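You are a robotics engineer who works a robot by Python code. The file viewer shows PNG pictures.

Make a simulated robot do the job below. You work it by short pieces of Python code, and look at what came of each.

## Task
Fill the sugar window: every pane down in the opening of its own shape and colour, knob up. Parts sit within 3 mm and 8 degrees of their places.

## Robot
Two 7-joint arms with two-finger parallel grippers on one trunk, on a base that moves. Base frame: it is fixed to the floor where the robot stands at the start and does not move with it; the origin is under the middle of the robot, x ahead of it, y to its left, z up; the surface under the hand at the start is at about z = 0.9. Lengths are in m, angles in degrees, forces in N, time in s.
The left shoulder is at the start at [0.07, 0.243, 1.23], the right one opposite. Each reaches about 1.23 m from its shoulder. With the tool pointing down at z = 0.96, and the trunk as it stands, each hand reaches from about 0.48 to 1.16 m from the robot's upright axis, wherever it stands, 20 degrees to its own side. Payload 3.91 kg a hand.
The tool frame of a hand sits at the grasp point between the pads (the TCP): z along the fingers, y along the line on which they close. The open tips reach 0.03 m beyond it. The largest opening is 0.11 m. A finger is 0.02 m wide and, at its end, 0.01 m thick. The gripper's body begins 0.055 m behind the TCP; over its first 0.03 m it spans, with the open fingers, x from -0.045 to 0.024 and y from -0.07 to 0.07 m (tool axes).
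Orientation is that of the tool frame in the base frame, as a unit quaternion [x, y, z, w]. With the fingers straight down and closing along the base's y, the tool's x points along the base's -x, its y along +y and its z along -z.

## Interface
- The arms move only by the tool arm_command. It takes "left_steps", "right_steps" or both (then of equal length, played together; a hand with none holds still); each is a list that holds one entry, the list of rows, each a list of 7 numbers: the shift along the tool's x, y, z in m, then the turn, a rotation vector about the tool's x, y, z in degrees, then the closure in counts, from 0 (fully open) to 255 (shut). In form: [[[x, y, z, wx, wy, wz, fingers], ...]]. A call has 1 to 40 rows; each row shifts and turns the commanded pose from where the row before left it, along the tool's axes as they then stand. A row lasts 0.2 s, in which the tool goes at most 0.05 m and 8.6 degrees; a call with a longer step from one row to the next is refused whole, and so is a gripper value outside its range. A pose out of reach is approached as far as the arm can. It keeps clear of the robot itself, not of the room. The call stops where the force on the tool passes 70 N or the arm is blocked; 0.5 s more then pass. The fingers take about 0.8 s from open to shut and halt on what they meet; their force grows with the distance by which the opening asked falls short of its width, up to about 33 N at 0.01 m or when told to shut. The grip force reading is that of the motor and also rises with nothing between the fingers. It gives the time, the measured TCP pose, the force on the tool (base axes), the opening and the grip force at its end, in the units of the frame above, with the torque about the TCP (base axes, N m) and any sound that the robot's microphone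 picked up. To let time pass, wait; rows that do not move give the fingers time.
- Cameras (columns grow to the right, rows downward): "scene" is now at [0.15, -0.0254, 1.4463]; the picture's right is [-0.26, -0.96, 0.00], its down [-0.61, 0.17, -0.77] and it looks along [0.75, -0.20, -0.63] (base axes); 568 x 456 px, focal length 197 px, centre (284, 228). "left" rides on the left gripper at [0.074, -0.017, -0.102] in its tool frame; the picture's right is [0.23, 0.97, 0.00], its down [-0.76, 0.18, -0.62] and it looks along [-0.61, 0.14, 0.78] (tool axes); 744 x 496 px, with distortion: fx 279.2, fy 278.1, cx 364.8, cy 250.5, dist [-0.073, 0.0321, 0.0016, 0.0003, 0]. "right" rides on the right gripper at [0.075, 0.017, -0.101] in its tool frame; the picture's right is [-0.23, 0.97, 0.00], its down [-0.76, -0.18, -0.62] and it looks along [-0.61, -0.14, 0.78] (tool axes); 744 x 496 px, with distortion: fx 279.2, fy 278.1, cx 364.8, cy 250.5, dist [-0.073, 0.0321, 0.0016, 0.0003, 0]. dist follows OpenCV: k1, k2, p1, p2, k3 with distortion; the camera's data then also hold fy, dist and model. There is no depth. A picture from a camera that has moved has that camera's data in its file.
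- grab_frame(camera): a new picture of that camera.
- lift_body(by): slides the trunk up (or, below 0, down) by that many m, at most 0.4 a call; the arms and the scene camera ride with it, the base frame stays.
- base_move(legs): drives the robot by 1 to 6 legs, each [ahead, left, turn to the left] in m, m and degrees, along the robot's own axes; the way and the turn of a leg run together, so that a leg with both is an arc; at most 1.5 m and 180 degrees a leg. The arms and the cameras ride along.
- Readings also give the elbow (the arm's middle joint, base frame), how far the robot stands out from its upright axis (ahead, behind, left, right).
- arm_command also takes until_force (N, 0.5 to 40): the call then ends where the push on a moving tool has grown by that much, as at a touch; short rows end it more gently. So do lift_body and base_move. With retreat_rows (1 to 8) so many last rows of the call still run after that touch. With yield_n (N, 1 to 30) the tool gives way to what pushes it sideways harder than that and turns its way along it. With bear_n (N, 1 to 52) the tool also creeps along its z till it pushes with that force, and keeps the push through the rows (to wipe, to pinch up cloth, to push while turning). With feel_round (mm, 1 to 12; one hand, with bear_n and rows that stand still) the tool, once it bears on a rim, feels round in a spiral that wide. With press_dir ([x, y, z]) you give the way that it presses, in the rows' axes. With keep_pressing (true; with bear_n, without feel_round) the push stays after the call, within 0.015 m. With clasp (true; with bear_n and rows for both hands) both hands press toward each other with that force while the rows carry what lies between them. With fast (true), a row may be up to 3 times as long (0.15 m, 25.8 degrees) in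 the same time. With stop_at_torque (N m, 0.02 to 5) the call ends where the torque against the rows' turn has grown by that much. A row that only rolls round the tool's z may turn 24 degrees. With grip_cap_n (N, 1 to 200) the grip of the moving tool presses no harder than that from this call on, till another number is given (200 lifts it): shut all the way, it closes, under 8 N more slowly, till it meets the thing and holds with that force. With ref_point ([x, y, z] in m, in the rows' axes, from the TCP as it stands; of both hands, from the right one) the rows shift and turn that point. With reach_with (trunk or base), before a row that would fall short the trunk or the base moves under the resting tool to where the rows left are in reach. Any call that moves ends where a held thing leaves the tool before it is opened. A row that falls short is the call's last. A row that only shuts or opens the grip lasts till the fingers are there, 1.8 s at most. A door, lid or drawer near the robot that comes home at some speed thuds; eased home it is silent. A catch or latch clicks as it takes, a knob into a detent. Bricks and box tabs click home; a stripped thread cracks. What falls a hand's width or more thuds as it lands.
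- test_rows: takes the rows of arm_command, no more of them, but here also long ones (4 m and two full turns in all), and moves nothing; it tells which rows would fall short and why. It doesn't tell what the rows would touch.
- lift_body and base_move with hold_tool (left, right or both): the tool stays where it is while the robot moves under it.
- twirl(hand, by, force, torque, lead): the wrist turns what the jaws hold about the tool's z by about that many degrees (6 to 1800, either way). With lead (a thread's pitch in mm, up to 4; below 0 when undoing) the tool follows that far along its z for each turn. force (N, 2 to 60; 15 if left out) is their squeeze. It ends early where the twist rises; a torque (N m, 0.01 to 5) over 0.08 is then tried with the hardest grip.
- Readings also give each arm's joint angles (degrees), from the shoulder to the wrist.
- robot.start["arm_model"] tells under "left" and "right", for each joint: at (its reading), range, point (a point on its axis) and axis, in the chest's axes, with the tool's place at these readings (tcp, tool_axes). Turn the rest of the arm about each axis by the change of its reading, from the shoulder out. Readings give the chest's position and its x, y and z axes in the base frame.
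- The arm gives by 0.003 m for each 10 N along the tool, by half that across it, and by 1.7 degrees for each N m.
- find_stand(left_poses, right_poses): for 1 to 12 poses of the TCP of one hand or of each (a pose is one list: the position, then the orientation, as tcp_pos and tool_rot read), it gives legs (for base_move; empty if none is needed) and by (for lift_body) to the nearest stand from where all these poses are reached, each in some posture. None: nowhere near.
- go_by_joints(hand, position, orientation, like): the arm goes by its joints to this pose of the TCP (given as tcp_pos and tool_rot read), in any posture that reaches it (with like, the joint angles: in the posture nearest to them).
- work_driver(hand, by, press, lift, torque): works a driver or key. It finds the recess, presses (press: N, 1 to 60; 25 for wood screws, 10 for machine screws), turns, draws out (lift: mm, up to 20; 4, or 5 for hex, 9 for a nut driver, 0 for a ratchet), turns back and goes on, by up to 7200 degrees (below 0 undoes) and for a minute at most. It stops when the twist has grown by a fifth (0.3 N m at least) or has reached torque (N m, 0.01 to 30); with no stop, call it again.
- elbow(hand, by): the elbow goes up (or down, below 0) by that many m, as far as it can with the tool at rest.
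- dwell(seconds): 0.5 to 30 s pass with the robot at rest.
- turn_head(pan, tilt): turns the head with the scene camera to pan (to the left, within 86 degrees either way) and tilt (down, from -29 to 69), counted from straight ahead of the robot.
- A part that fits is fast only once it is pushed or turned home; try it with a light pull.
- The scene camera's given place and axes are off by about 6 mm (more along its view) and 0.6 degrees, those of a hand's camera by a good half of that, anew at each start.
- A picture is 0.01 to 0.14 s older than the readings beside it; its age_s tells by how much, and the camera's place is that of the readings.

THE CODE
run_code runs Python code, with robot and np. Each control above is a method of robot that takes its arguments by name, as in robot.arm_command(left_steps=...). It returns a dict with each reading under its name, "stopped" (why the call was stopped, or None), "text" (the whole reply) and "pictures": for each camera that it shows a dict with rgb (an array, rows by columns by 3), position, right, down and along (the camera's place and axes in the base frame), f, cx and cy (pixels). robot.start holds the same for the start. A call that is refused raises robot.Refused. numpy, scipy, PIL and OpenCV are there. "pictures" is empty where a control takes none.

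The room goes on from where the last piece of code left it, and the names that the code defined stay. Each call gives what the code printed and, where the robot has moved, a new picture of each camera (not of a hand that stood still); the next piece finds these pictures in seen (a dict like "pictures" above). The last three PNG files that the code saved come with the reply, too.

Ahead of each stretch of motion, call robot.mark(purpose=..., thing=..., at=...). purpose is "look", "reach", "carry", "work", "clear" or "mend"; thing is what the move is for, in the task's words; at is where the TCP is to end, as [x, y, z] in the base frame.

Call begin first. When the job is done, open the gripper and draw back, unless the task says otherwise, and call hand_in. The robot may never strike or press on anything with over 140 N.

Request:
begin()

```text
The code runs in /workdir/runs/start0.
clock: 0.0
left_tcp_pos: [0.6215, 0.154, 1.1987]
left_tool_rot: [0.0, 1.0, 0.001, -0.001]
left_force: [-0.3, 0.1, 0.0]
left_wrist_torque: [0.01, 0.03, 0.02]
left_opening: 0.1098
left_grip_force: 0.1
left_joint angles: [85.9, 45.4, -65.1, 121.9, -81.0, 110.1, -102.6]
left_elbow: [0.4737, 0.6064, 1.2174]
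right_tcp_pos: [0.6522, -0.3503, 1.1372]
right_tool_rot: [0.0, 1.0, 0.0, -0.001]
right_force: [-0.6, -0.4, 0.2]
right_wrist_torque: [0.01, 0.02, 0.0]
right_opening: 0.11
right_grip_force: 0.0
right_joint angles: [63.6, 59.6, -44.8, 119.5, -91.5, 115.2, -125.7]
right_elbow: [0.3439, -0.6975, 1.1228]
trunk travel left (down, up): [-0.675, 0.265]
robot x, y, heading: [0.0001, 0.0018, -0.0]
stands out: [0.717, 0.27, 0.694, 0.795]
chest position: [0.0111, -0.0019, 1.2296]
chest axes: [[1.0, 0.0, -0.0088], [0.0, 1.0, 0.0011], [0.0088, -0.0011, 1.0]]
head pan, tilt: [-15.3, 38.8]
at 0 s; pictures: scene, right, left
```

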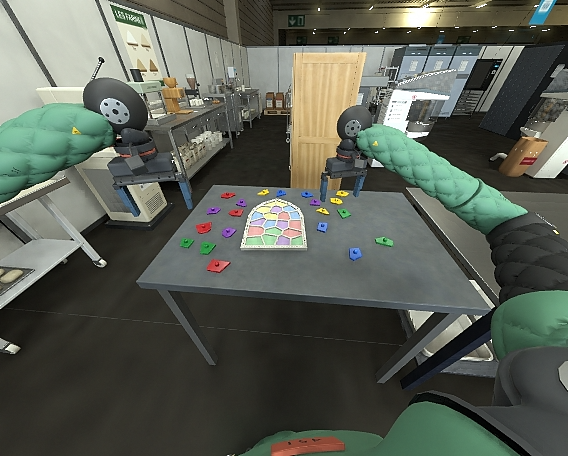

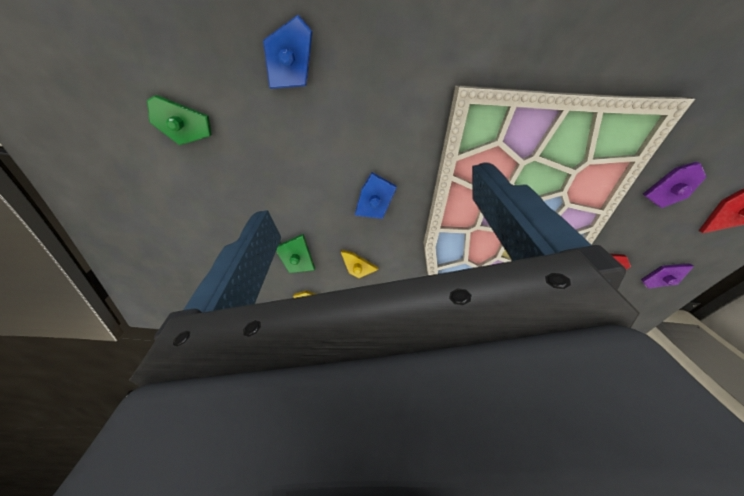

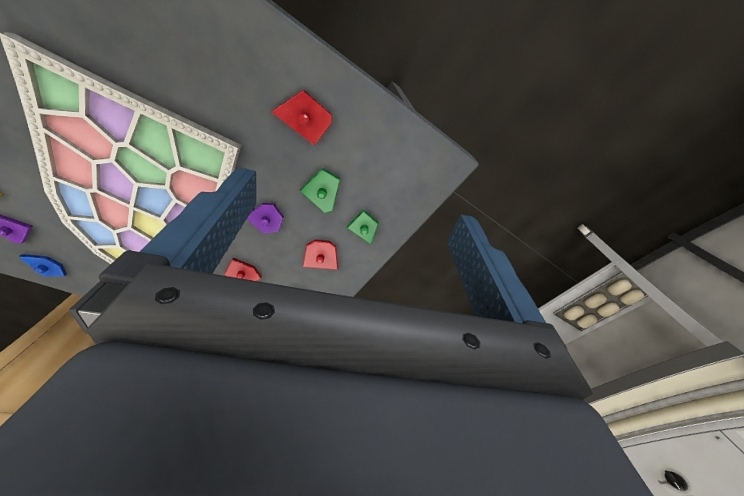

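```python
import cv2, json
from PIL import Image
S=robot.start
print(S.keys())
for k,v in S['pictures'].items():
    print(k,{a:(b if a!='rgb' else b.shape) for a,b in v.items()})
print(S['arm_model'])
sc=S['pictures']['scene']['rgb']
Image.fromarray(sc[170:300,160:420]).resize((1560,780),Image.BICUBIC).save('a.png')
Image.fromarray(S['pictures']['right']['rgb']).resize((1488,992),Image.BICUBIC).save('b.png')
Image.fromarray(S['pictures']['left']['rgb']).resize((1488,992),Image.BICUBIC).save('c.png')
```

```text
dict_keys(['stopped', 'text', 'clock', 'left_tcp_pos', 'left_tool_rot', 'left_force', 'left_wrist_torque', 'left_opening', 'left_grip_force', 'left_joint angles', 'left_elbow', 'right_tcp_pos', 'right_tool_rot', 'right_force', 'right_wrist_torque', 'right_opening', 'right_grip_force', 'right_joint angles', 'right_elbow', 'trunk travel left (down, up)', 'robot x, y, heading', 'stands out', 'chest position', 'chest axes', 'head pan, tilt', 'pictures', 'arm_model'])
scene {'position': array([ 0.15  , -0.0254,  1.4463]), 'right': array([-0.2631, -0.9648,  0.0012]), 'down': array([-0.611 ,  0.1656, -0.7741]), 'along': array([ 0.7466, -0.2044, -0.633 ]), 'f': 196.7, 'cx': 284.0, 'cy': 228.0, 'age_s': 0.045, 'rgb': (456, 568, 3)}
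right {'position': array([ 0.5779, -0.3341,  1.2393]), 'right': array([0.2256, 0.9743, 0.0016]), 'down': array([ 0.7618, -0.1774,  0.6231]), 'along': array([ 0.6073, -0.1393, -0.7822]), 'f': 279.2, 'cx': 364.8, 'cy': 250.5, 'fy': 278.1, 'dist': array([-0.073 ,  0.0321,  0.0016,  0.0003,  0.    ]), 'model': 'radial', 'age_s': 0.037, 'rgb': (496, 744, 3)}
left {'position': array([0.5476, 0.1372, 1.3005]), 'right': array([-0.2285,  0.9735,  0.0014]), 'down': array([0.7624, 0.178 , 0.6222]), 'along': array([ 0.6055,  0.1432, -0.7829]), 'f': 279.2, 'cx': 364.8, 'cy': 250.5, 'fy': 278.1, 'dist': array([-0.073 ,  0.0321,  0.0016,  0.0003,  0.    ]), 'model': 'radial', 'age_s': 0.038, 'rgb': (496, 744, 3)}
{'left': {'at': [85.9, 45.37, -65.05, 121.87, -80.96, 110.07, -102.57], 'range': [[-66.0, 170.0], [-23.0, 147.0], [-147.0, 147.0], [2.0, 144.0], [-164.0, 164.0], [-115.0, 115.0], [-172.0, 172.0]], 'point': [[0.0591, 0.1573, 0.0011], [0.0592, 0.2439, 0.001], [0.1729, 0.3593, -0.0063], [0.4632, 0.6051, -0.0091], [0.5303, 0.4687, 0.0524], [0.5979, 0.1576, 0.1704], [0.5988, 0.1576, 0.1154]], 'axis': [[0.0, -1.0, 0.0011], [0.0628, 0.0011, 0.998], [-0.7012, -0.7116, 0.0449], [0.2427, -0.2974, -0.9234], [-0.1991, 0.9163, -0.3474], [0.9758, 0.2181, 0.0161], [-0.0167, 0.0011, 0.9999]], 'slides': [False, False, False, False, False, False, False], 'tcp': [0.6011, 0.1574, -0.0196], 'tool_axes': [[-0.9999, -0.0006, -0.0167], [-0.0005, 1.0, -0.0011], [0.0167, -0.0011, -0.9999]]}, 'right': {'at': [63.59, 59.58, -44.81, 119.48, -91.46, 115.16, -125.74], 'range': [[-66.0, 170.0], [-23.0, 147.0], [-147.0, 147.0], [2.0, 144.0], [-164.0, 164.0], [-115.0, 115.0], [-172.0, 172.0]], 'point': [[0.0591, -0.1545, 0.0014], [0.0591, -0.2411, 0.0015], [0.133, -0.3811, -0.0342], [0.3373, -0.6943, -0.1037],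 [0.4509, -0.5982, -0.035], [0.628, -0.3485, 0.1118], [0.6289, -0.3486, 0.0568]], 'axis': [[0.0, -1.0, 0.0011], [-0.4369, -0.001, -0.8995], [0.4555, -0.8626, -0.2202], [-0.2424, -0.3582, 0.9016], [0.5215, 0.7355, 0.4324], [-0.8116, 0.584, -0.0145], [0.0166, -0.0018, -0.9999]], 'slides': [False, False, False, False, False, False, False], 'tcp': [0.6311, -0.3489, -0.0782], 'tool_axes': [[-0.9999, -0.0001, -0.0166], [-0.0001, 1.0, -0.0019], [0.0166, -0.0018, -0.9999]]}}
at 0 s; pictures: a.png, b.png, c.png
```

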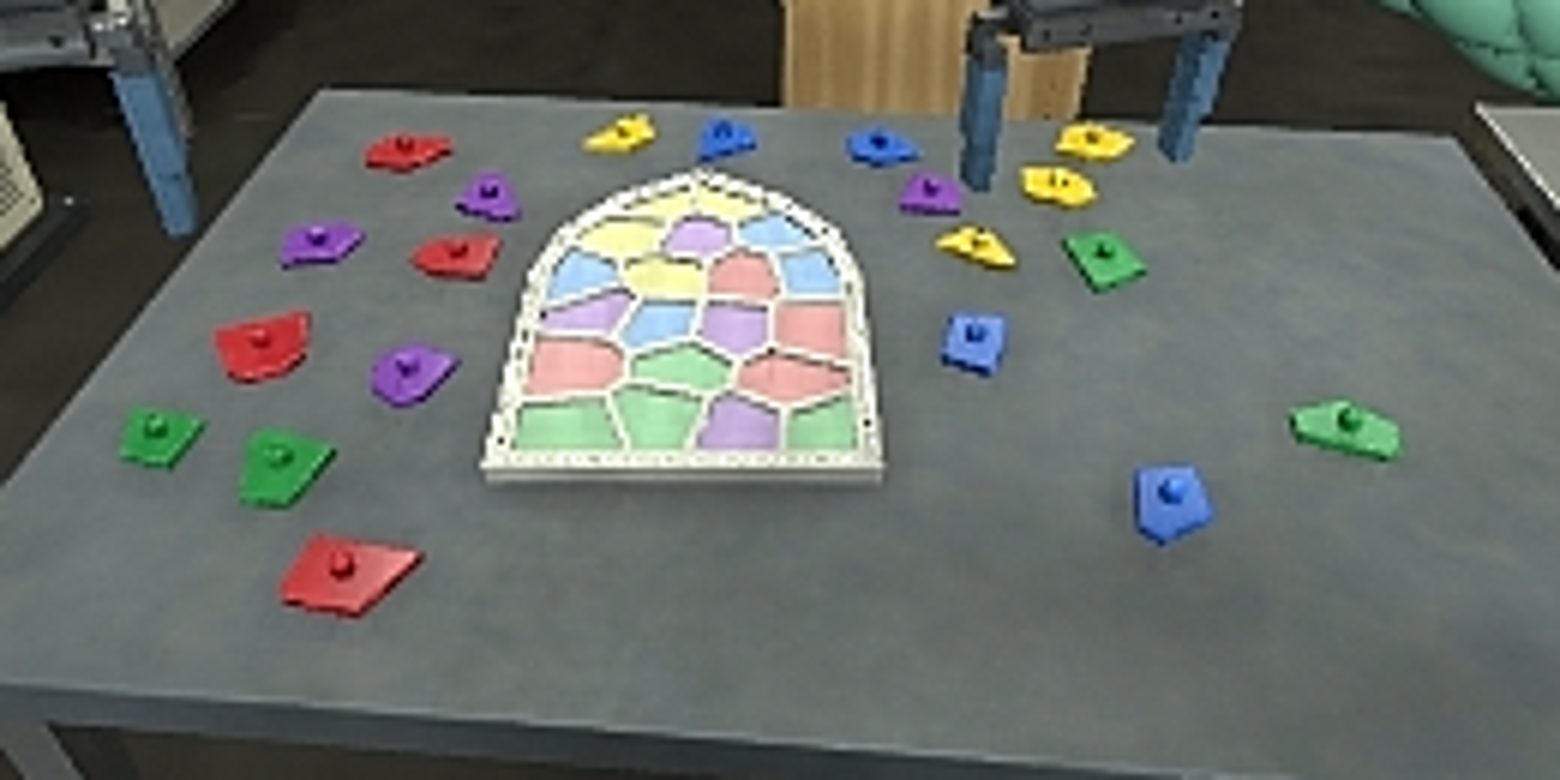

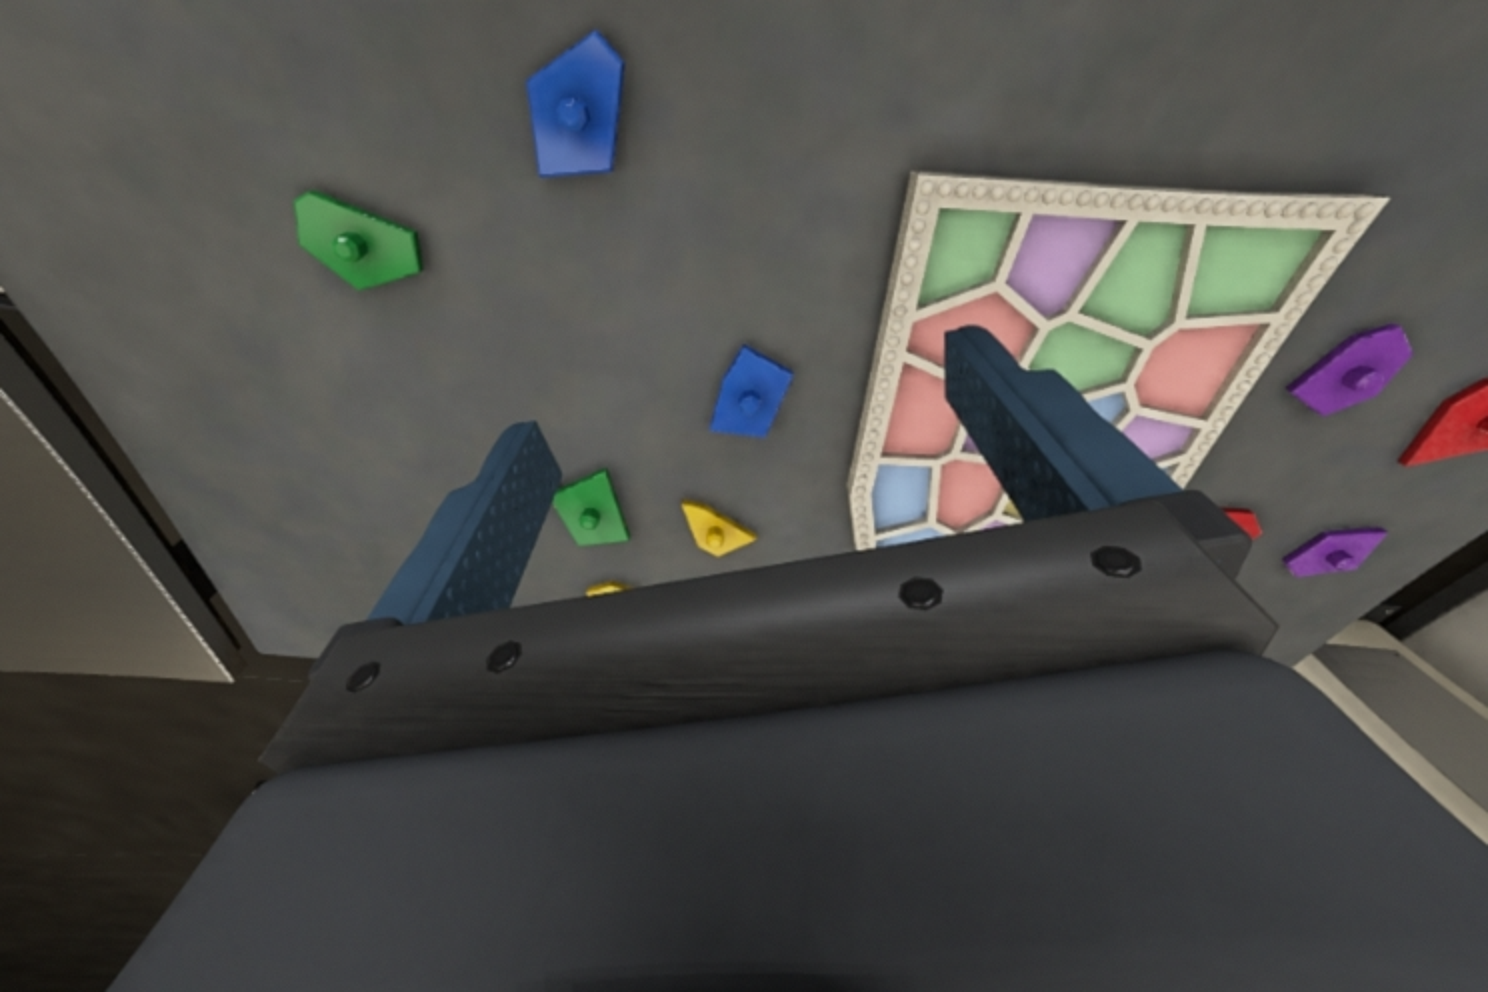

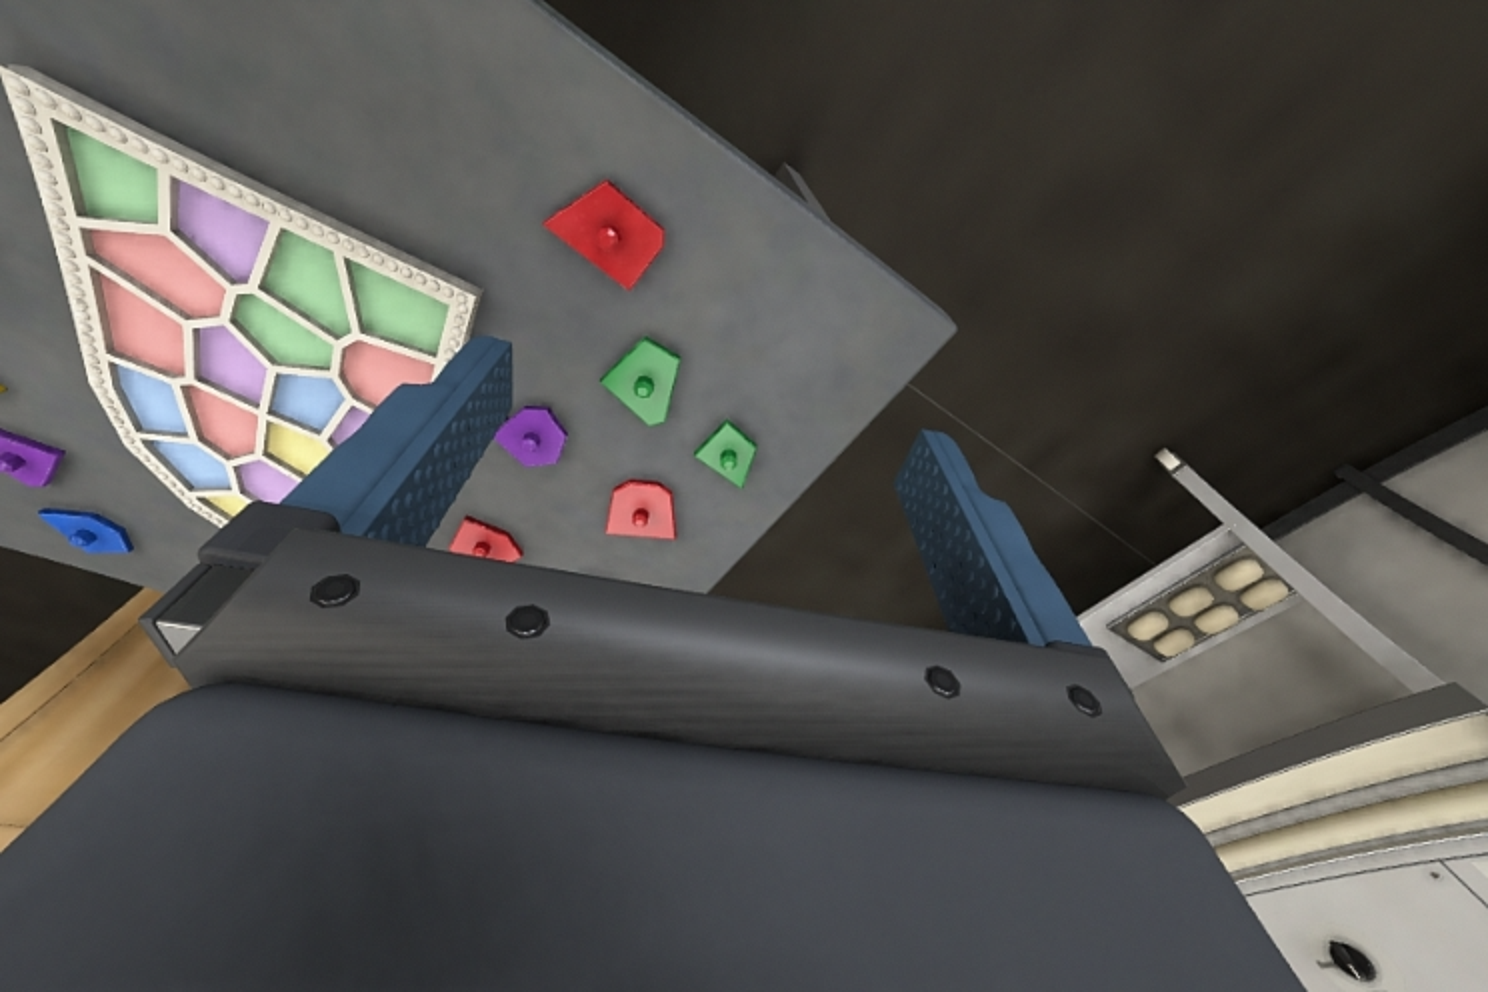

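```python
from scipy.spatial.transform import Rotation as Rot
from scipy.optimize import least_squares
np.set_printoptions(precision=4,suppress=True,linewidth=160)
def camR(p): return np.array([p['right'],p['down'],p['along']],float)
def proj(p,X):
    X=np.asarray(X,float); c=(X-p['position'])@camR(p).T
    x=c[...,0]/c[...,2]; y=c[...,1]/c[...,2]
    if 'dist' in p:
        k1,k2,p1,p2,k3=p['dist']; r2=x*x+y*y; s=1+k1*r2+k2*r2*r2+k3*r2**3
        x,y=x*s+2*p1*x*y+p2*(r2+2*x*x), y*s+p1*(r2+2*y*y)+2*p2*x*y
    u=p['f']*x+p['cx']; v=p.get('fy',p['f'])*y+p['cy']
    u=np.where(c[...,2]>0,u,-1e4)
    return np.stack([u,v],-1)
def ray(p,uv):
    uv=np.asarray(uv,float)
    xd=(uv[...,0]-p['cx'])/p['f']; yd=(uv[...,1]-p['cy'])/p.get('fy',p['f'])
    x,y=xd.copy(),yd.copy()
    if 'dist' in p:
        k1,k2,p1,p2,k3=p['dist']
        for _ in range(30):
            r2=x*x+y*y; s=1+k1*r2+k2*r2*r2+k3*r2**3
            x,y=(xd-(2*p1*x*y+p2*(r2+2*x*x)))/s,(yd-(p1*(r2+2*y*y)+2*p2*x*y))/s
    d=np.stack([x,y,np.ones_like(x)],-1)@np.linalg.inv(camR(p)).T
    return d/np.linalg.norm(d,axis=-1,keepdims=True)
def onz(p,uv,z):
    d=ray(p,uv); t=(z-p['position'][2])/d[...,2]
    return p['position']+d*t[...,None]
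def ortho(p,z,x0,x1,y0,y1,res):
    # rows: x from x1 down to x0 ; cols: y from y1 to y0
    xs=x1-np.arange(int(round((x1-x0)/res)))*res; ys=y1-np.arange(int(round((y1-y0)/res)))*res
    X,Y=np.meshgrid(xs,ys,indexing='ij')
    uv=proj(p,np.stack([X,Y,np.full_like(X,z)],-1)).astype(np.float32)
    return cv2.remap(p['rgb'],uv[...,0],uv[...,1],cv2.INTER_CUBIC)
def grid(im,x1,y1,res,step=0.05):
    im=im.copy();H,W=im.shape[:2]
    for x in np.arange(np.floor(x1/step)*step,x1-H*res,-step):
        r=int(round((x1-x)/res)); cv2.line(im,(0,r),(8,r),(255,255,0),1); cv2.putText(im,'%.2f'%x,(10,r+4),0,0.4,(255,255,0))
    for y in np.arange(np.floor(y1/step)*step,y1-W*res,-step):
        c=int(round((y1-y)/res)); cv2.line(im,(c,0),(c,8),(255,255,0),1); cv2.putText(im,'%.2f'%y,(c-16,20),0,0.4,(255,255,0))
    return im
def tri(ps,uvs):
    A=np.zeros((3,3));b=np.zeros(3)
    for p,uv in zip(ps,uvs):
        d=ray(p,uv);M=np.eye(3)-np.outer(d,d);A+=M;b+=M@p['position']
    X=np.linalg.solve(A,b)
    return X,[proj(p,X)-uv for p,uv in zip(ps,uvs)]
P0=S['pictures']
for k,n in zip(['scene','right','left'],'abc'):
    Image.fromarray(grid(ortho(P0[k],0.905,0.45,1.05,-0.6,0.25,0.0006),1.05,0.25,0.0006)).save(n+'.png')
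print(tri([P0['right'],P0['left']],[(457,86),(2,33)]))
print(tri([P0['right'],P0['left']],[(694,98.5),(238.5,147.5)]))
print(tri([P0['right'],P0['left']],[(682,189),(265,220)]))
```

```text
(array([ 0.6401, -0.2492,  0.9109]), [array([0.0339, 0.2818]), array([-0.1681, -0.3436])])
(array([ 0.7075, -0.0053,  0.9136]), [array([-0.021 ,  0.1342]), array([ 0.0088, -0.0938])])
(array([0.821 , 0.034 , 0.9154]), [array([-0.0562, -0.5149]), array([-0.0832,  0.4031])])
at 0 s; pictures: a.png, b.png, c.png
```

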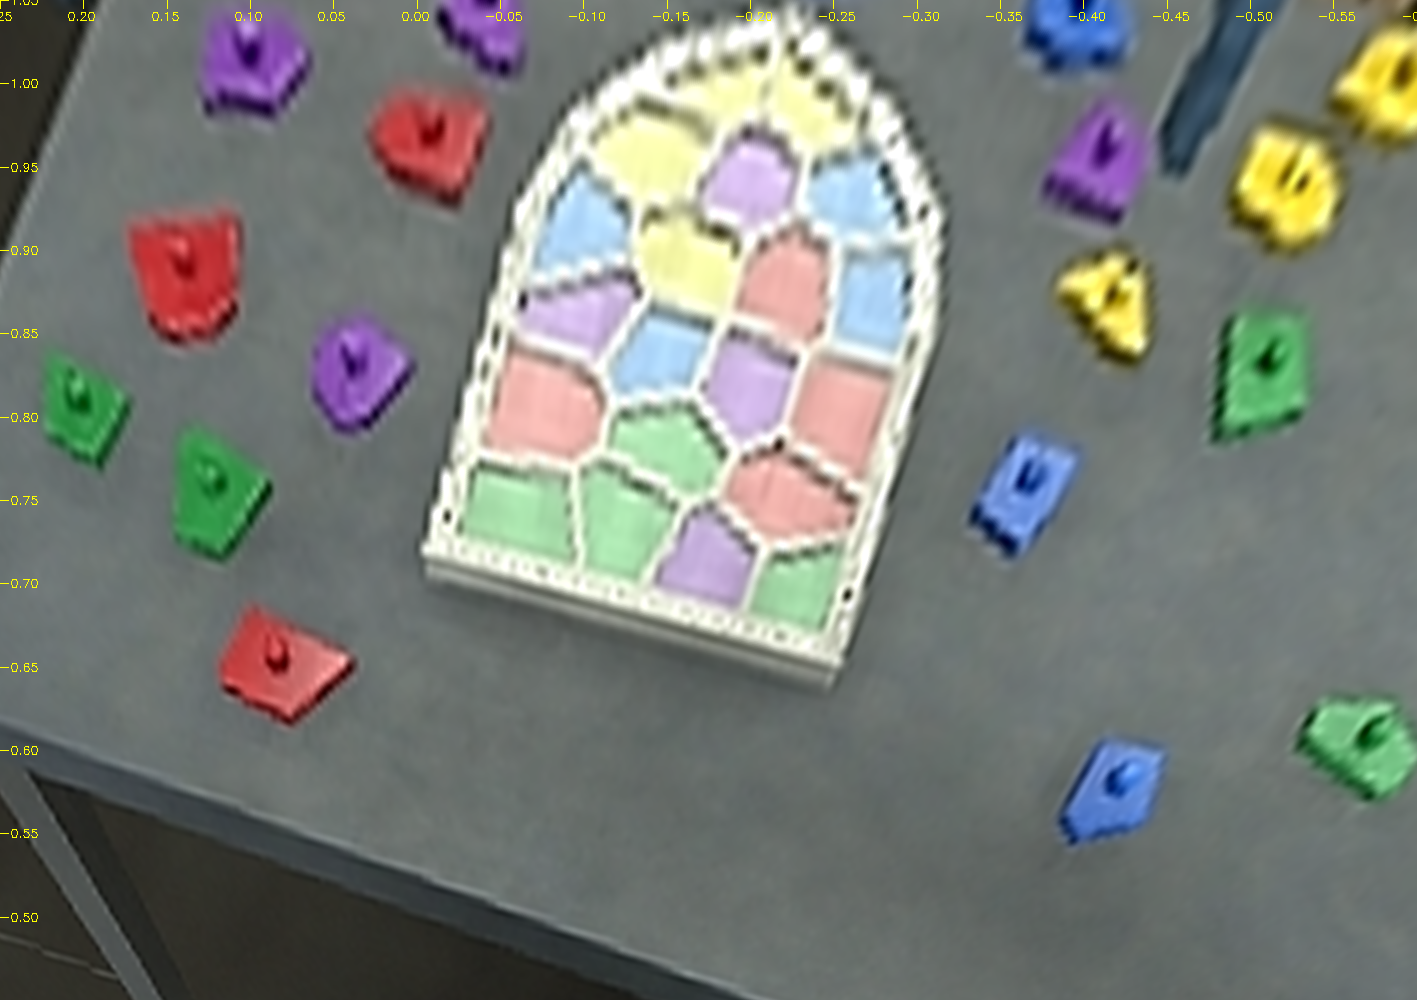

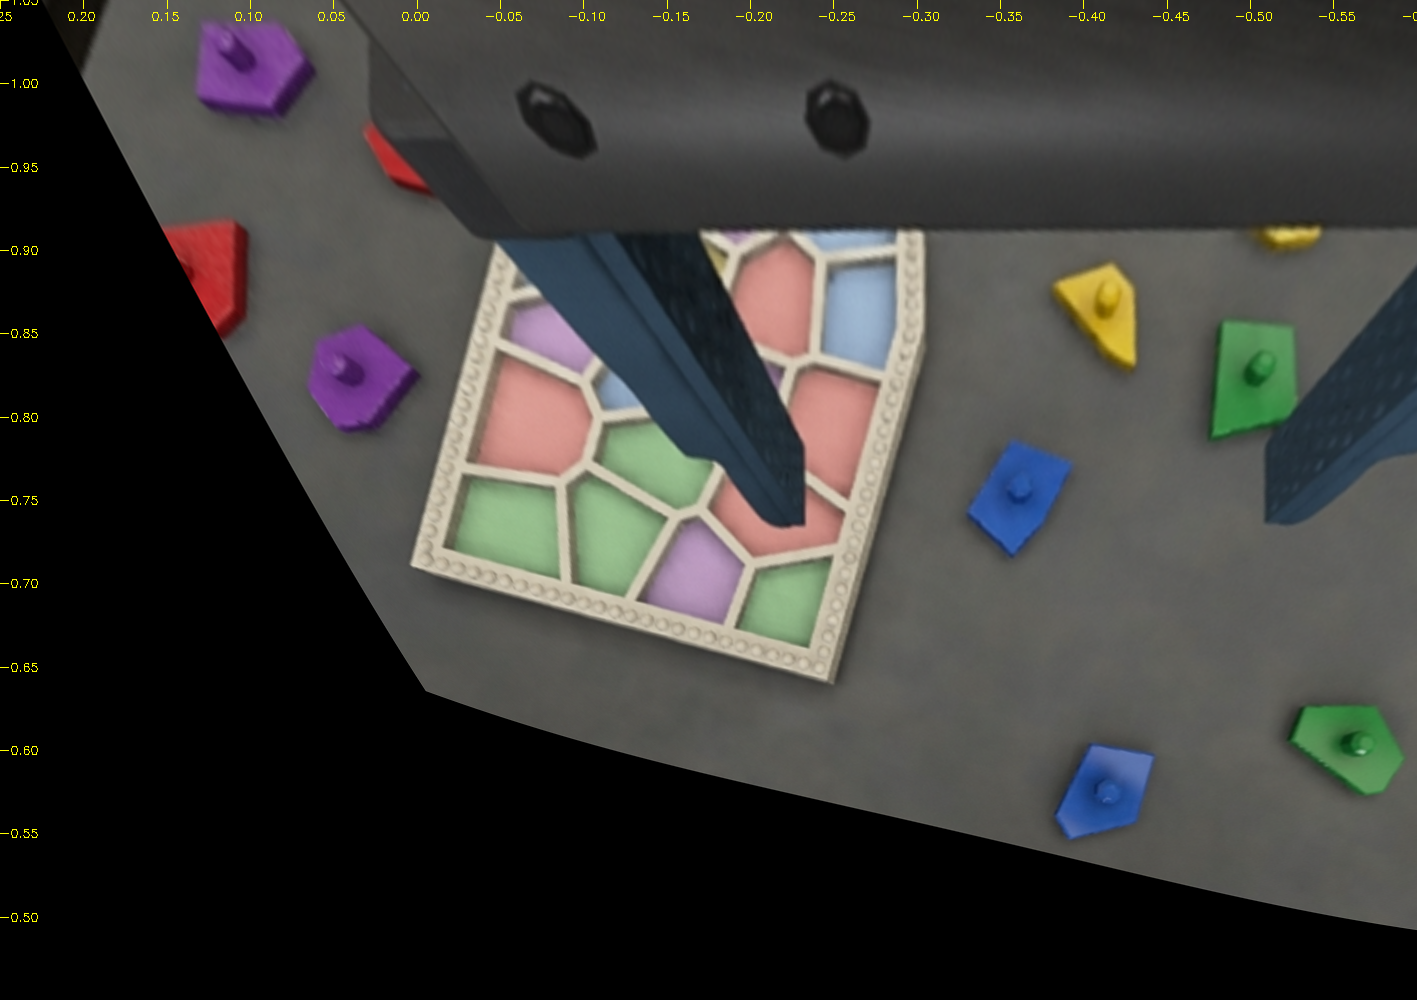

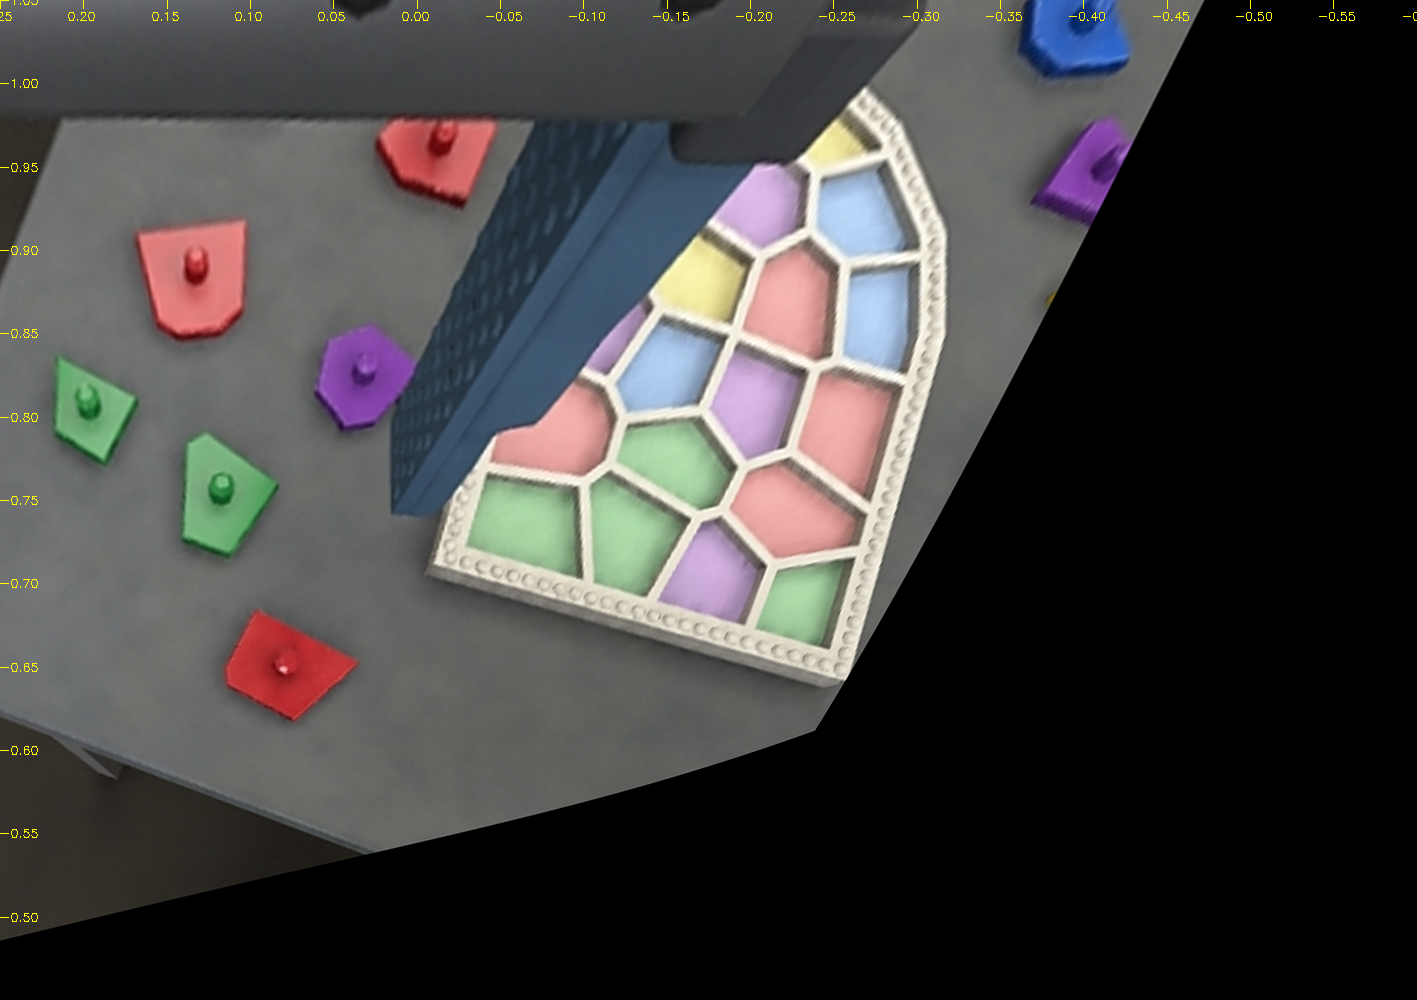

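```python
Image.fromarray(grid(ortho(P0['scene'],0.905,0.3,1.35,-1.0,0.35,0.001),1.35,0.35,0.001)).save('a.png')
def crop(p,u0,v0,u1,v1,s):
    return Image.fromarray(p['rgb'][v0:v1,u0:u1]).resize(((u1-u0)*s,(v1-v0)*s),Image.BICUBIC)
crop(P0['left'],220,70,400,290,5).save('b.png')
crop(P0['right'],130,0,430,300,4).save('c.png')
```

```text
at 0 s; pictures: a.png, b.png, c.png
```

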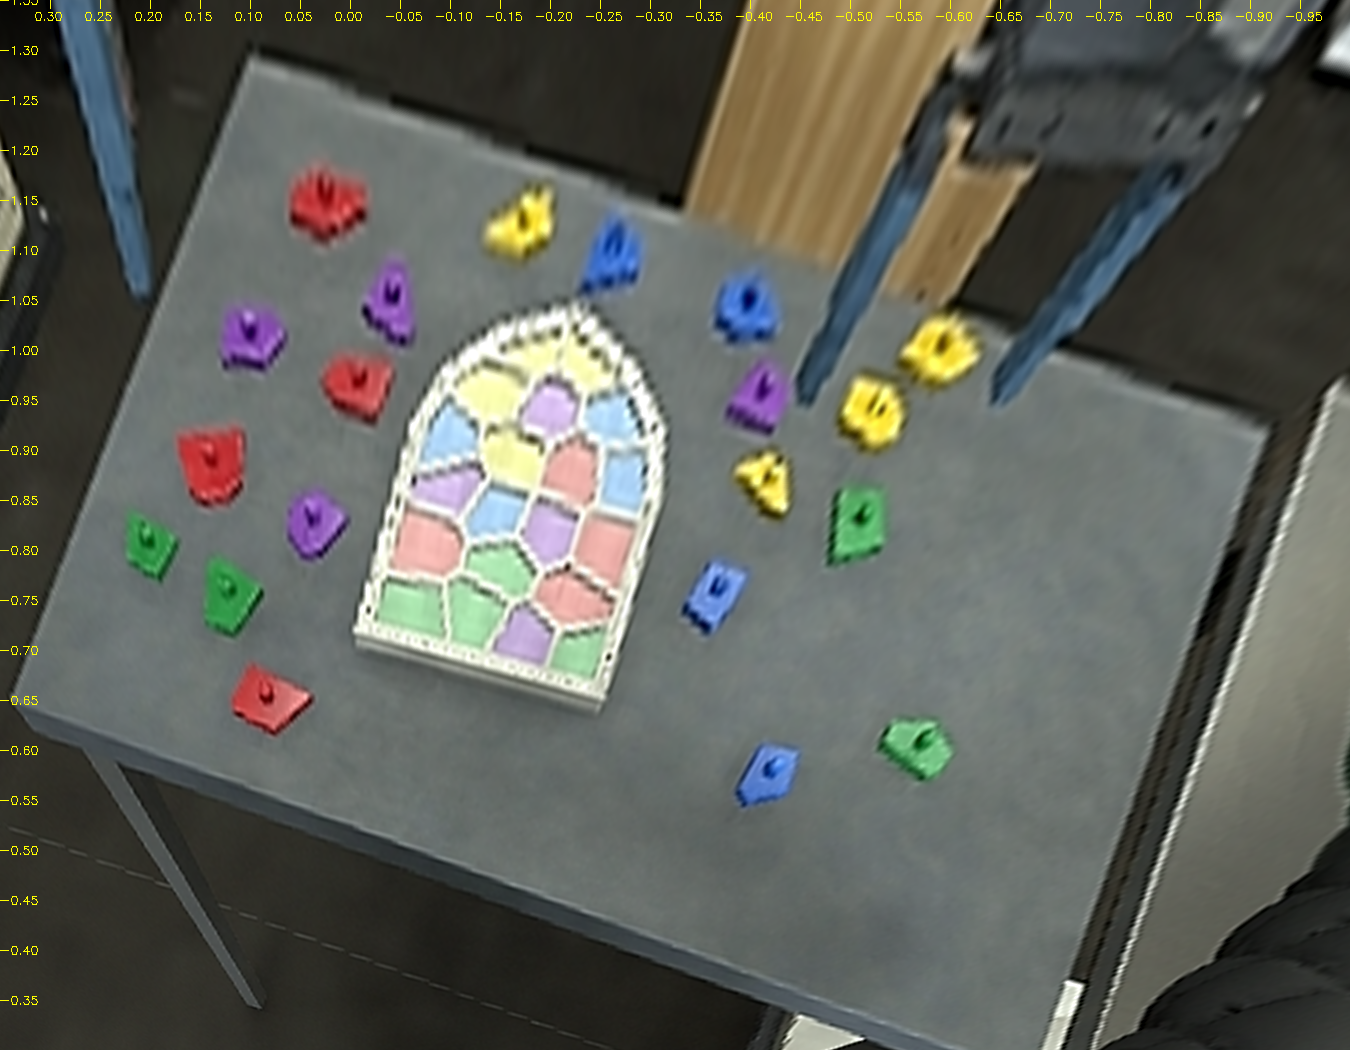

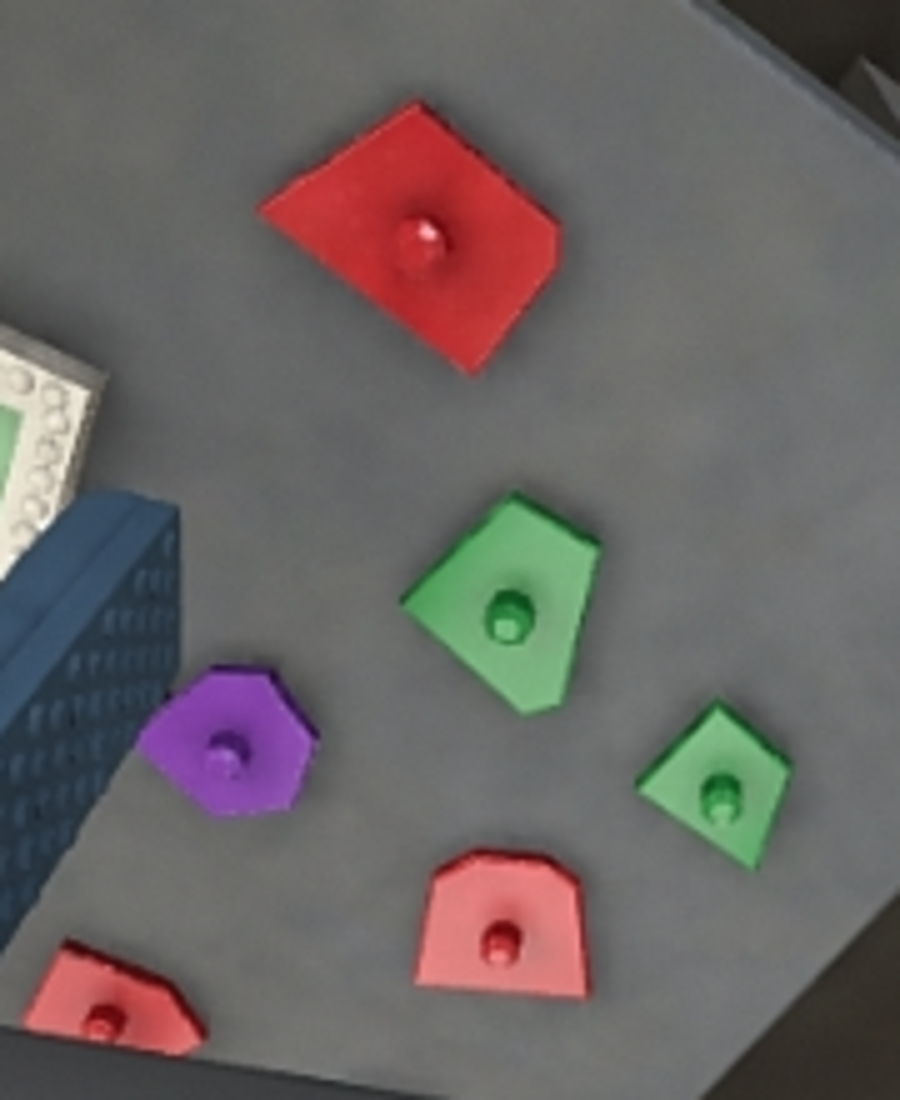

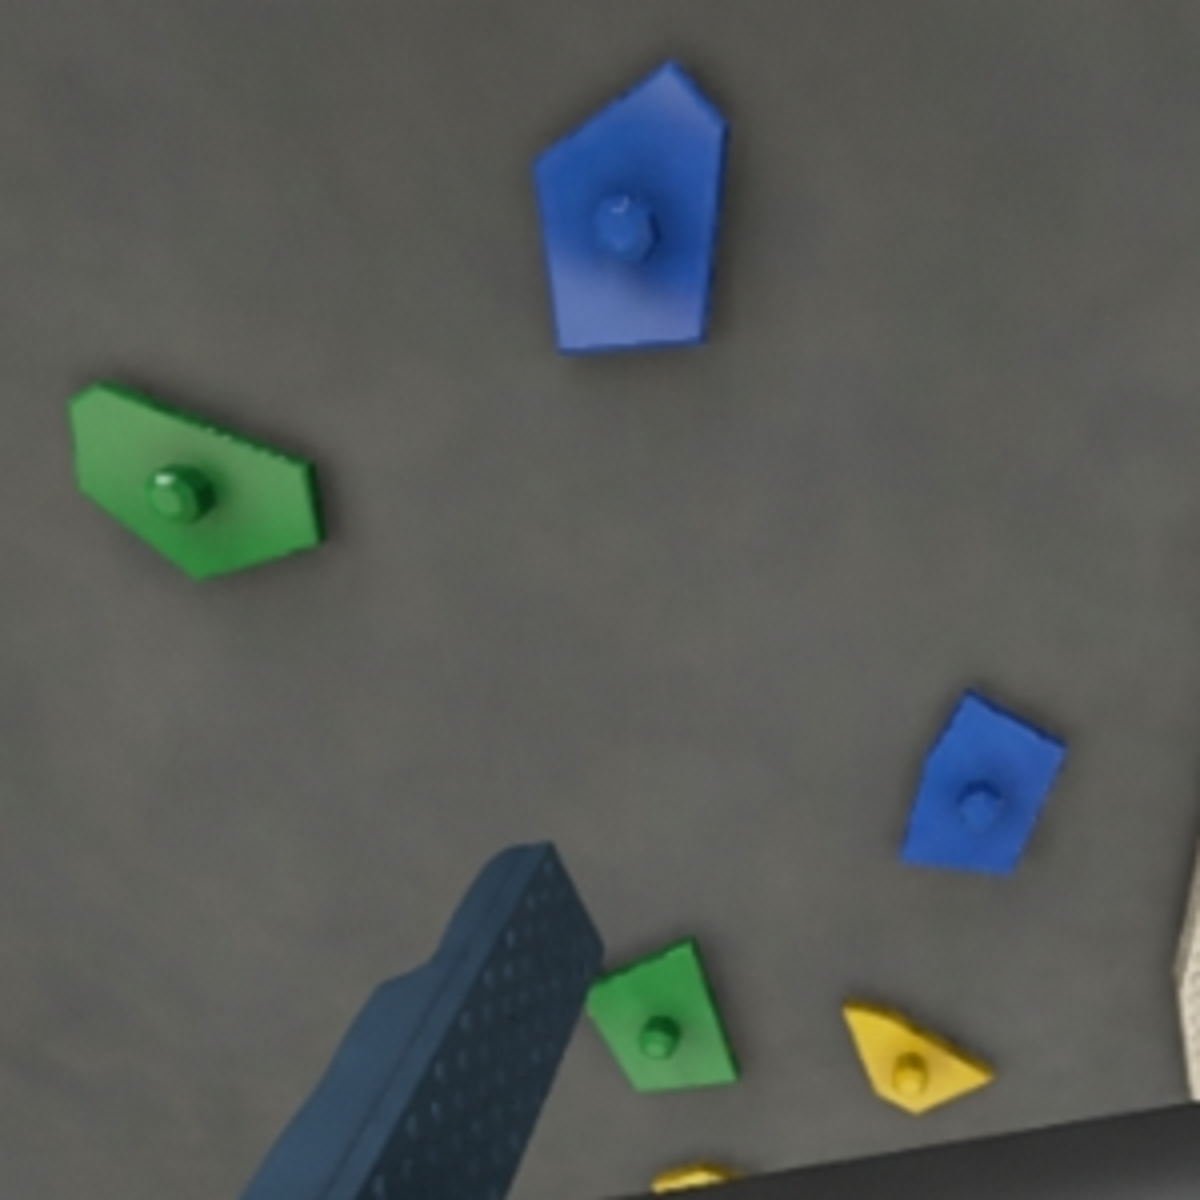

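```python
import time
R0=Rot.from_quat([0,1,0,0])
def Rpsi(psi): return Rot.from_euler('z',psi,degrees=True)*R0
def pose(x,y,z,psi): return [x,y,z]+list(Rpsi(psi).as_quat())
L=[pose(1.14,0.025,1.0,30),pose(1.14,0.025,0.94,30),pose(1.12,-0.17,1.0,30),pose(1.12,-0.17,0.94,30),pose(0.65,0.08,0.94,0),pose(0.69,-0.22,0.95,60),pose(0.99,-0.24,1.0,60)]
Rr=[pose(1.09,-0.265,1.0,-30),pose(1.0,-0.59,1.0,-30),pose(1.0,-0.59,0.94,-30),pose(0.575,-0.415,0.94,-30),pose(0.74,-0.06,0.95,-60),pose(0.96,-0.13,1.0,-60),pose(1.04,-0.395,1.0,-30)]
print(robot.find_stand(left_poses=L))
print(robot.find_stand(right_poses=Rr))
print(robot.find_stand(left_poses=L,right_poses=Rr))
# table edges
for uv in [(137,282),(489,309),(213,185),(402,193)]:
    print(uv,onz(P0['scene'],uv,0.9))
for uv in [(158,289),(213,364),(381,381),(405,387)]:
    print('floor',uv,onz(P0['scene'],uv,0.0))
Image.fromarray(P0['scene']['rgb']).resize((1420,1140),Image.BICUBIC).save('a.png')
```

```text
{'stopped': None, 'text': 'legs: [[0.225, -0.3, 0.0]]\nby: 0.0', 'legs': [[0.225, -0.3, 0.0]], 'by': 0.0, 'pictures': {}}
{'stopped': None, 'text': 'legs: [[0.15, 0.0, 0.0], [0.0, 0.0, 15.0]]\nby: 0.1', 'legs': [[0.15, 0.0, 0.0], [0.0, 0.0, 15.0]], 'by': 0.1, 'pictures': {}}
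{'stopped': None, 'text': 'legs: [[0.3, 0.0, 0.0], [0.0, 0.0, -15.0]]\nby: 0.2', 'legs': [[0.3, 0.0, 0.0], [0.0, 0.0, -15.0]], 'by': 0.2, 'pictures': {}}
(137, 282) [0.6505 0.3373 0.9   ]
(489, 309) [ 0.277  -0.6815  0.9   ]
(213, 185) [1.2974 0.1012 0.9   ]
(402, 193) [ 0.9205 -0.923   0.9   ]
floor (158, 289) [1.351 0.744 0.   ]
floor (213, 364) [0.6687 0.2943 0.    ]
floor (381, 381) [ 0.316  -0.6712  0.    ]
floor (405, 387) [ 0.2546 -0.7887  0.    ]
at 0 s; pictures: scene, a.png
```

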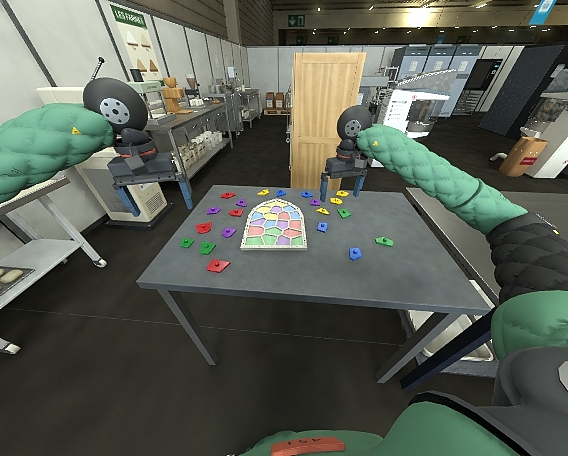

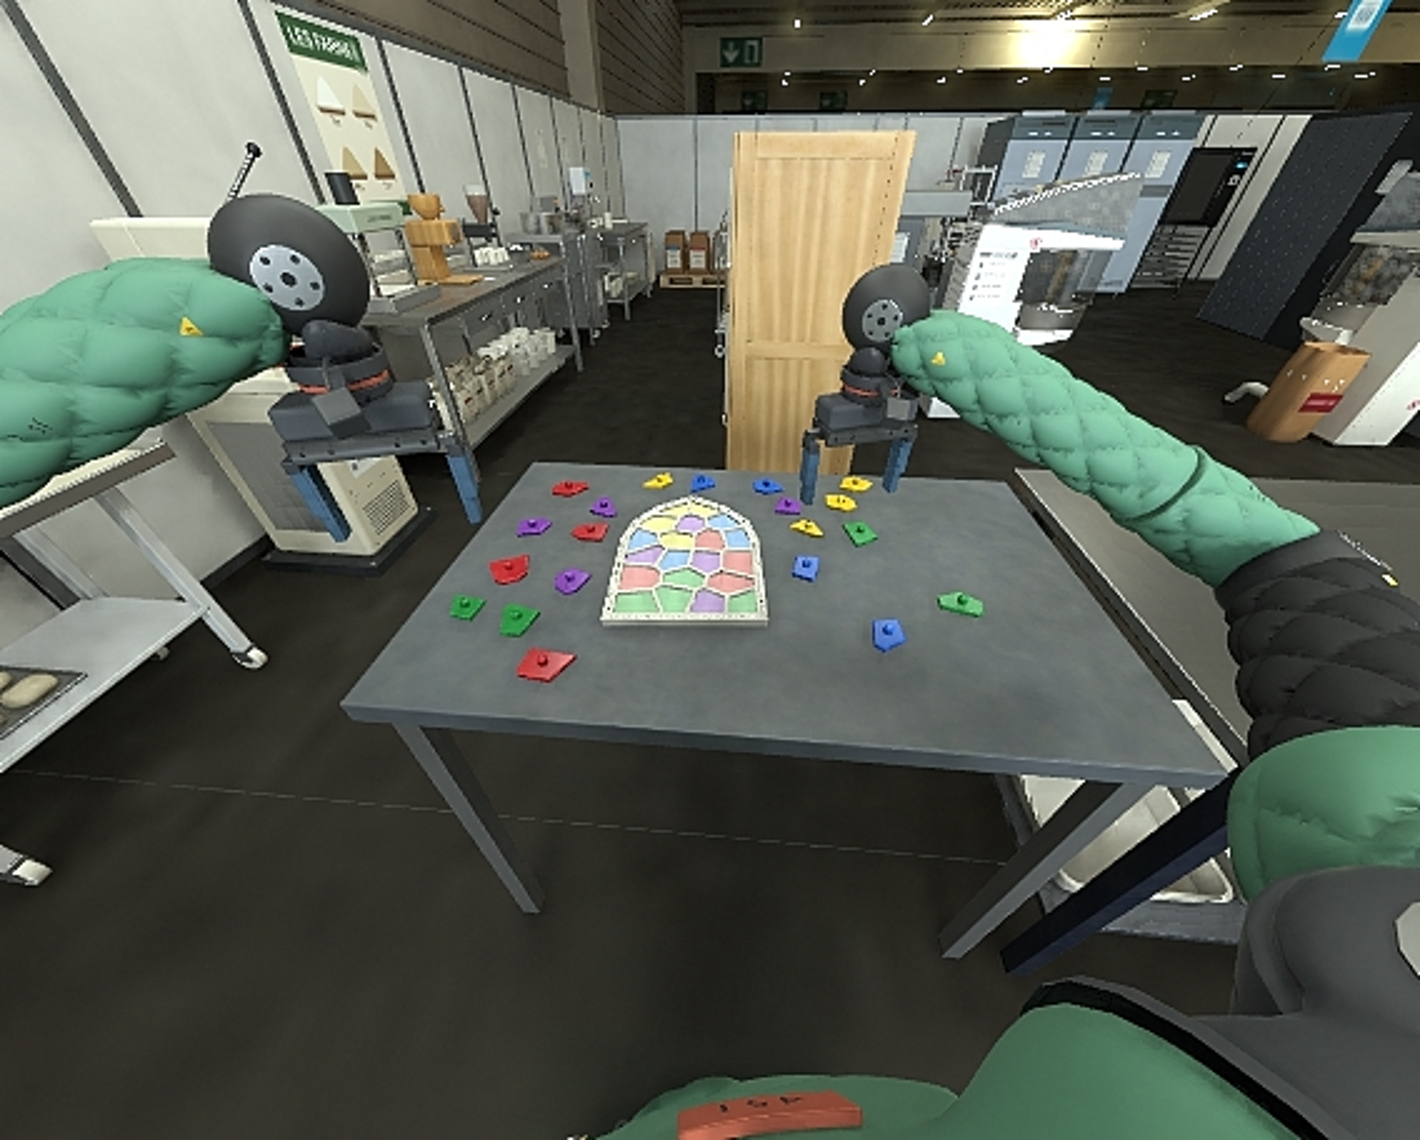

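```python
def rows_between(p0,r0,p1,r1,n,g):
    rows=[];p=np.array(p0,float);r=r0
    dv=(r1*r0.inv()).as_rotvec()
    for i in range(1,n+1):
        pn=np.array(p0)+(np.array(p1)-np.array(p0))*i/n; rn=Rot.from_rotvec(dv*i/n)*r0
        rows.append(list(r.inv().apply(pn-p))+list(np.degrees((r.inv()*rn).as_rotvec()))+[g]);p,r=pn,rn
    return rows
def test_from(stand,hand,X,psi):
    sx,sy,sh=stand
    Xl=Rot.from_euler('z',-sh,degrees=True).apply(np.array(X)-[sx,sy,0])
    rows=rows_between(S[hand+'_tcp_pos'],Rot.from_quat(S[hand+'_tool_rot']),Xl,Rpsi(psi-sh),8,0)
    return robot.test_rows(**{hand+'_steps':[rows]})['text']
stand=(0.14,-0.03,-15)
for X in [(1.14,0.025,0.94),(1.14,0.025,1.02),(1.12,-0.17,0.94),(1.12,-0.17,1.02),(0.65,0.08,0.94),(0.65,0.08,1.02),(0.69,-0.22,0.94),(0.69,-0.22,1.02),(0.99,-0.24,1.0),(0.805,0.2,0.94)]:
    print('L',X,test_from(stand,'left',X,40))
for X in [(1.09,-0.265,0.94),(1.09,-0.265,1.02),(1.0,-0.59,1.02),(1.04,-0.395,1.02),(0.575,-0.415,0.94),(0.575,-0.415,1.02),(0.6,-0.565,1.0),(0.74,-0.06,1.0),(0.96,-0.13,1.0),(0.91,-0.1,1.0)]:
    print('R',X,test_from(stand,'right',X,-60))
```

```text
L (1.14, 0.025, 0.94) every row is in reach
L (1.14, 0.025, 1.02) every row is in reach
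L (1.12, -0.17, 0.94) every row is in reach
L (1.12, -0.17, 1.02) every row is in reach
L (0.65, 0.08, 0.94) every row is in reach
L (0.65, 0.08, 1.02) every row is in reach
L (0.69, -0.22, 0.94) every row is in reach
L (0.69, -0.22, 1.02) every row is in reach
L (0.99, -0.24, 1.0) every row is in reach
L (0.805, 0.2, 0.94) every row is in reach
R (1.09, -0.265, 0.94) every row is in reach
R (1.09, -0.265, 1.02) every row is in reach
R (1.0, -0.59, 1.02) every row is in reach
R (1.04, -0.395, 1.02) every row is in reach
R (0.575, -0.415, 0.94) every row is in reach
R (0.575, -0.415, 1.02) every row is in reach
R (0.6, -0.565, 1.0) every row is in reach
R (0.74, -0.06, 1.0) right hand would fall short: row 7, 8 (row 7: the arm would meet the other arm; short by 0.023 m and 2.0 degrees; the last pose is in reach with the trunk moved by 0.1 m; with reach_with the robot looks for a place from which the rows are in reach)
R (0.96, -0.13, 1.0) every row is in reach
R (0.91, -0.1, 1.0) every row is in reach
at 0 s; pictures: scene
```

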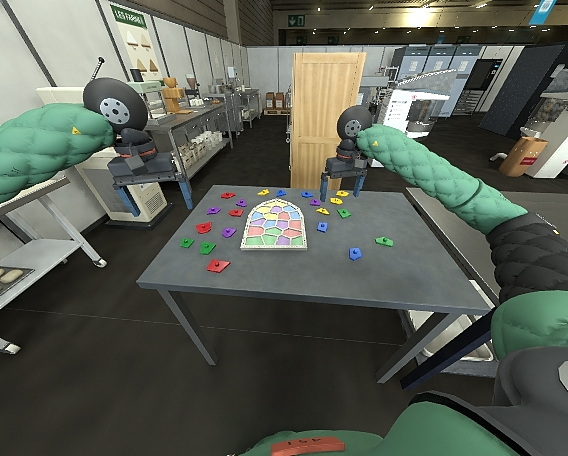

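```python
robot.mark(purpose="reach",thing="the panes and the sugar window (stand square to the table)",at=[0.78,-0.04,1.2])
r=robot.base_move(legs=[[0.143,-0.01,-15]])
print(r['text'])
last=r
```

```text
clock: 2.2
left_tcp_pos: [0.782, -0.0376, 1.1991]
left_tool_rot: [0.128, 0.992, 0.0, 0.0]
left_force: [0.5, -0.3, -0.3]
left_wrist_torque: [0.0, 0.0, 0.0]
left_opening: 0.1098
left_grip_force: 0.0
left_joint angles: [85.9, 45.4, -65.0, 122.0, -80.9, 110.1, -102.5]
left_elbow: [0.7556, 0.4342, 1.2176]
right_tcp_pos: [0.6814, -0.5342, 1.14]
right_tool_rot: [0.129, 0.992, 0.0, 0.0]
right_force: [-1.1, -0.5, 0.8]
right_wrist_torque: [0.0, 0.0, 0.02]
right_opening: 0.11
right_grip_force: 0.0
right_joint angles: [63.6, 59.6, -44.8, 119.5, -91.4, 115.2, -125.6]
right_elbow: [0.3001, -0.7906, 1.1223]
trunk travel left (down, up): [-0.675, 0.265]
robot x, y, heading: [0.14, -0.0303, -14.5]
stands out: [0.716, 0.27, 0.695, 0.794]
chest position: [0.1504, -0.0311, 1.2286]
chest axes: [[0.9667, -0.2557, -0.0081], [0.2557, 0.9667, 0.0009], [0.0076, -0.003, 1.0]]
head pan, tilt: [-15.3, 38.8]
at 2 s; pictures: scene, right, left
```

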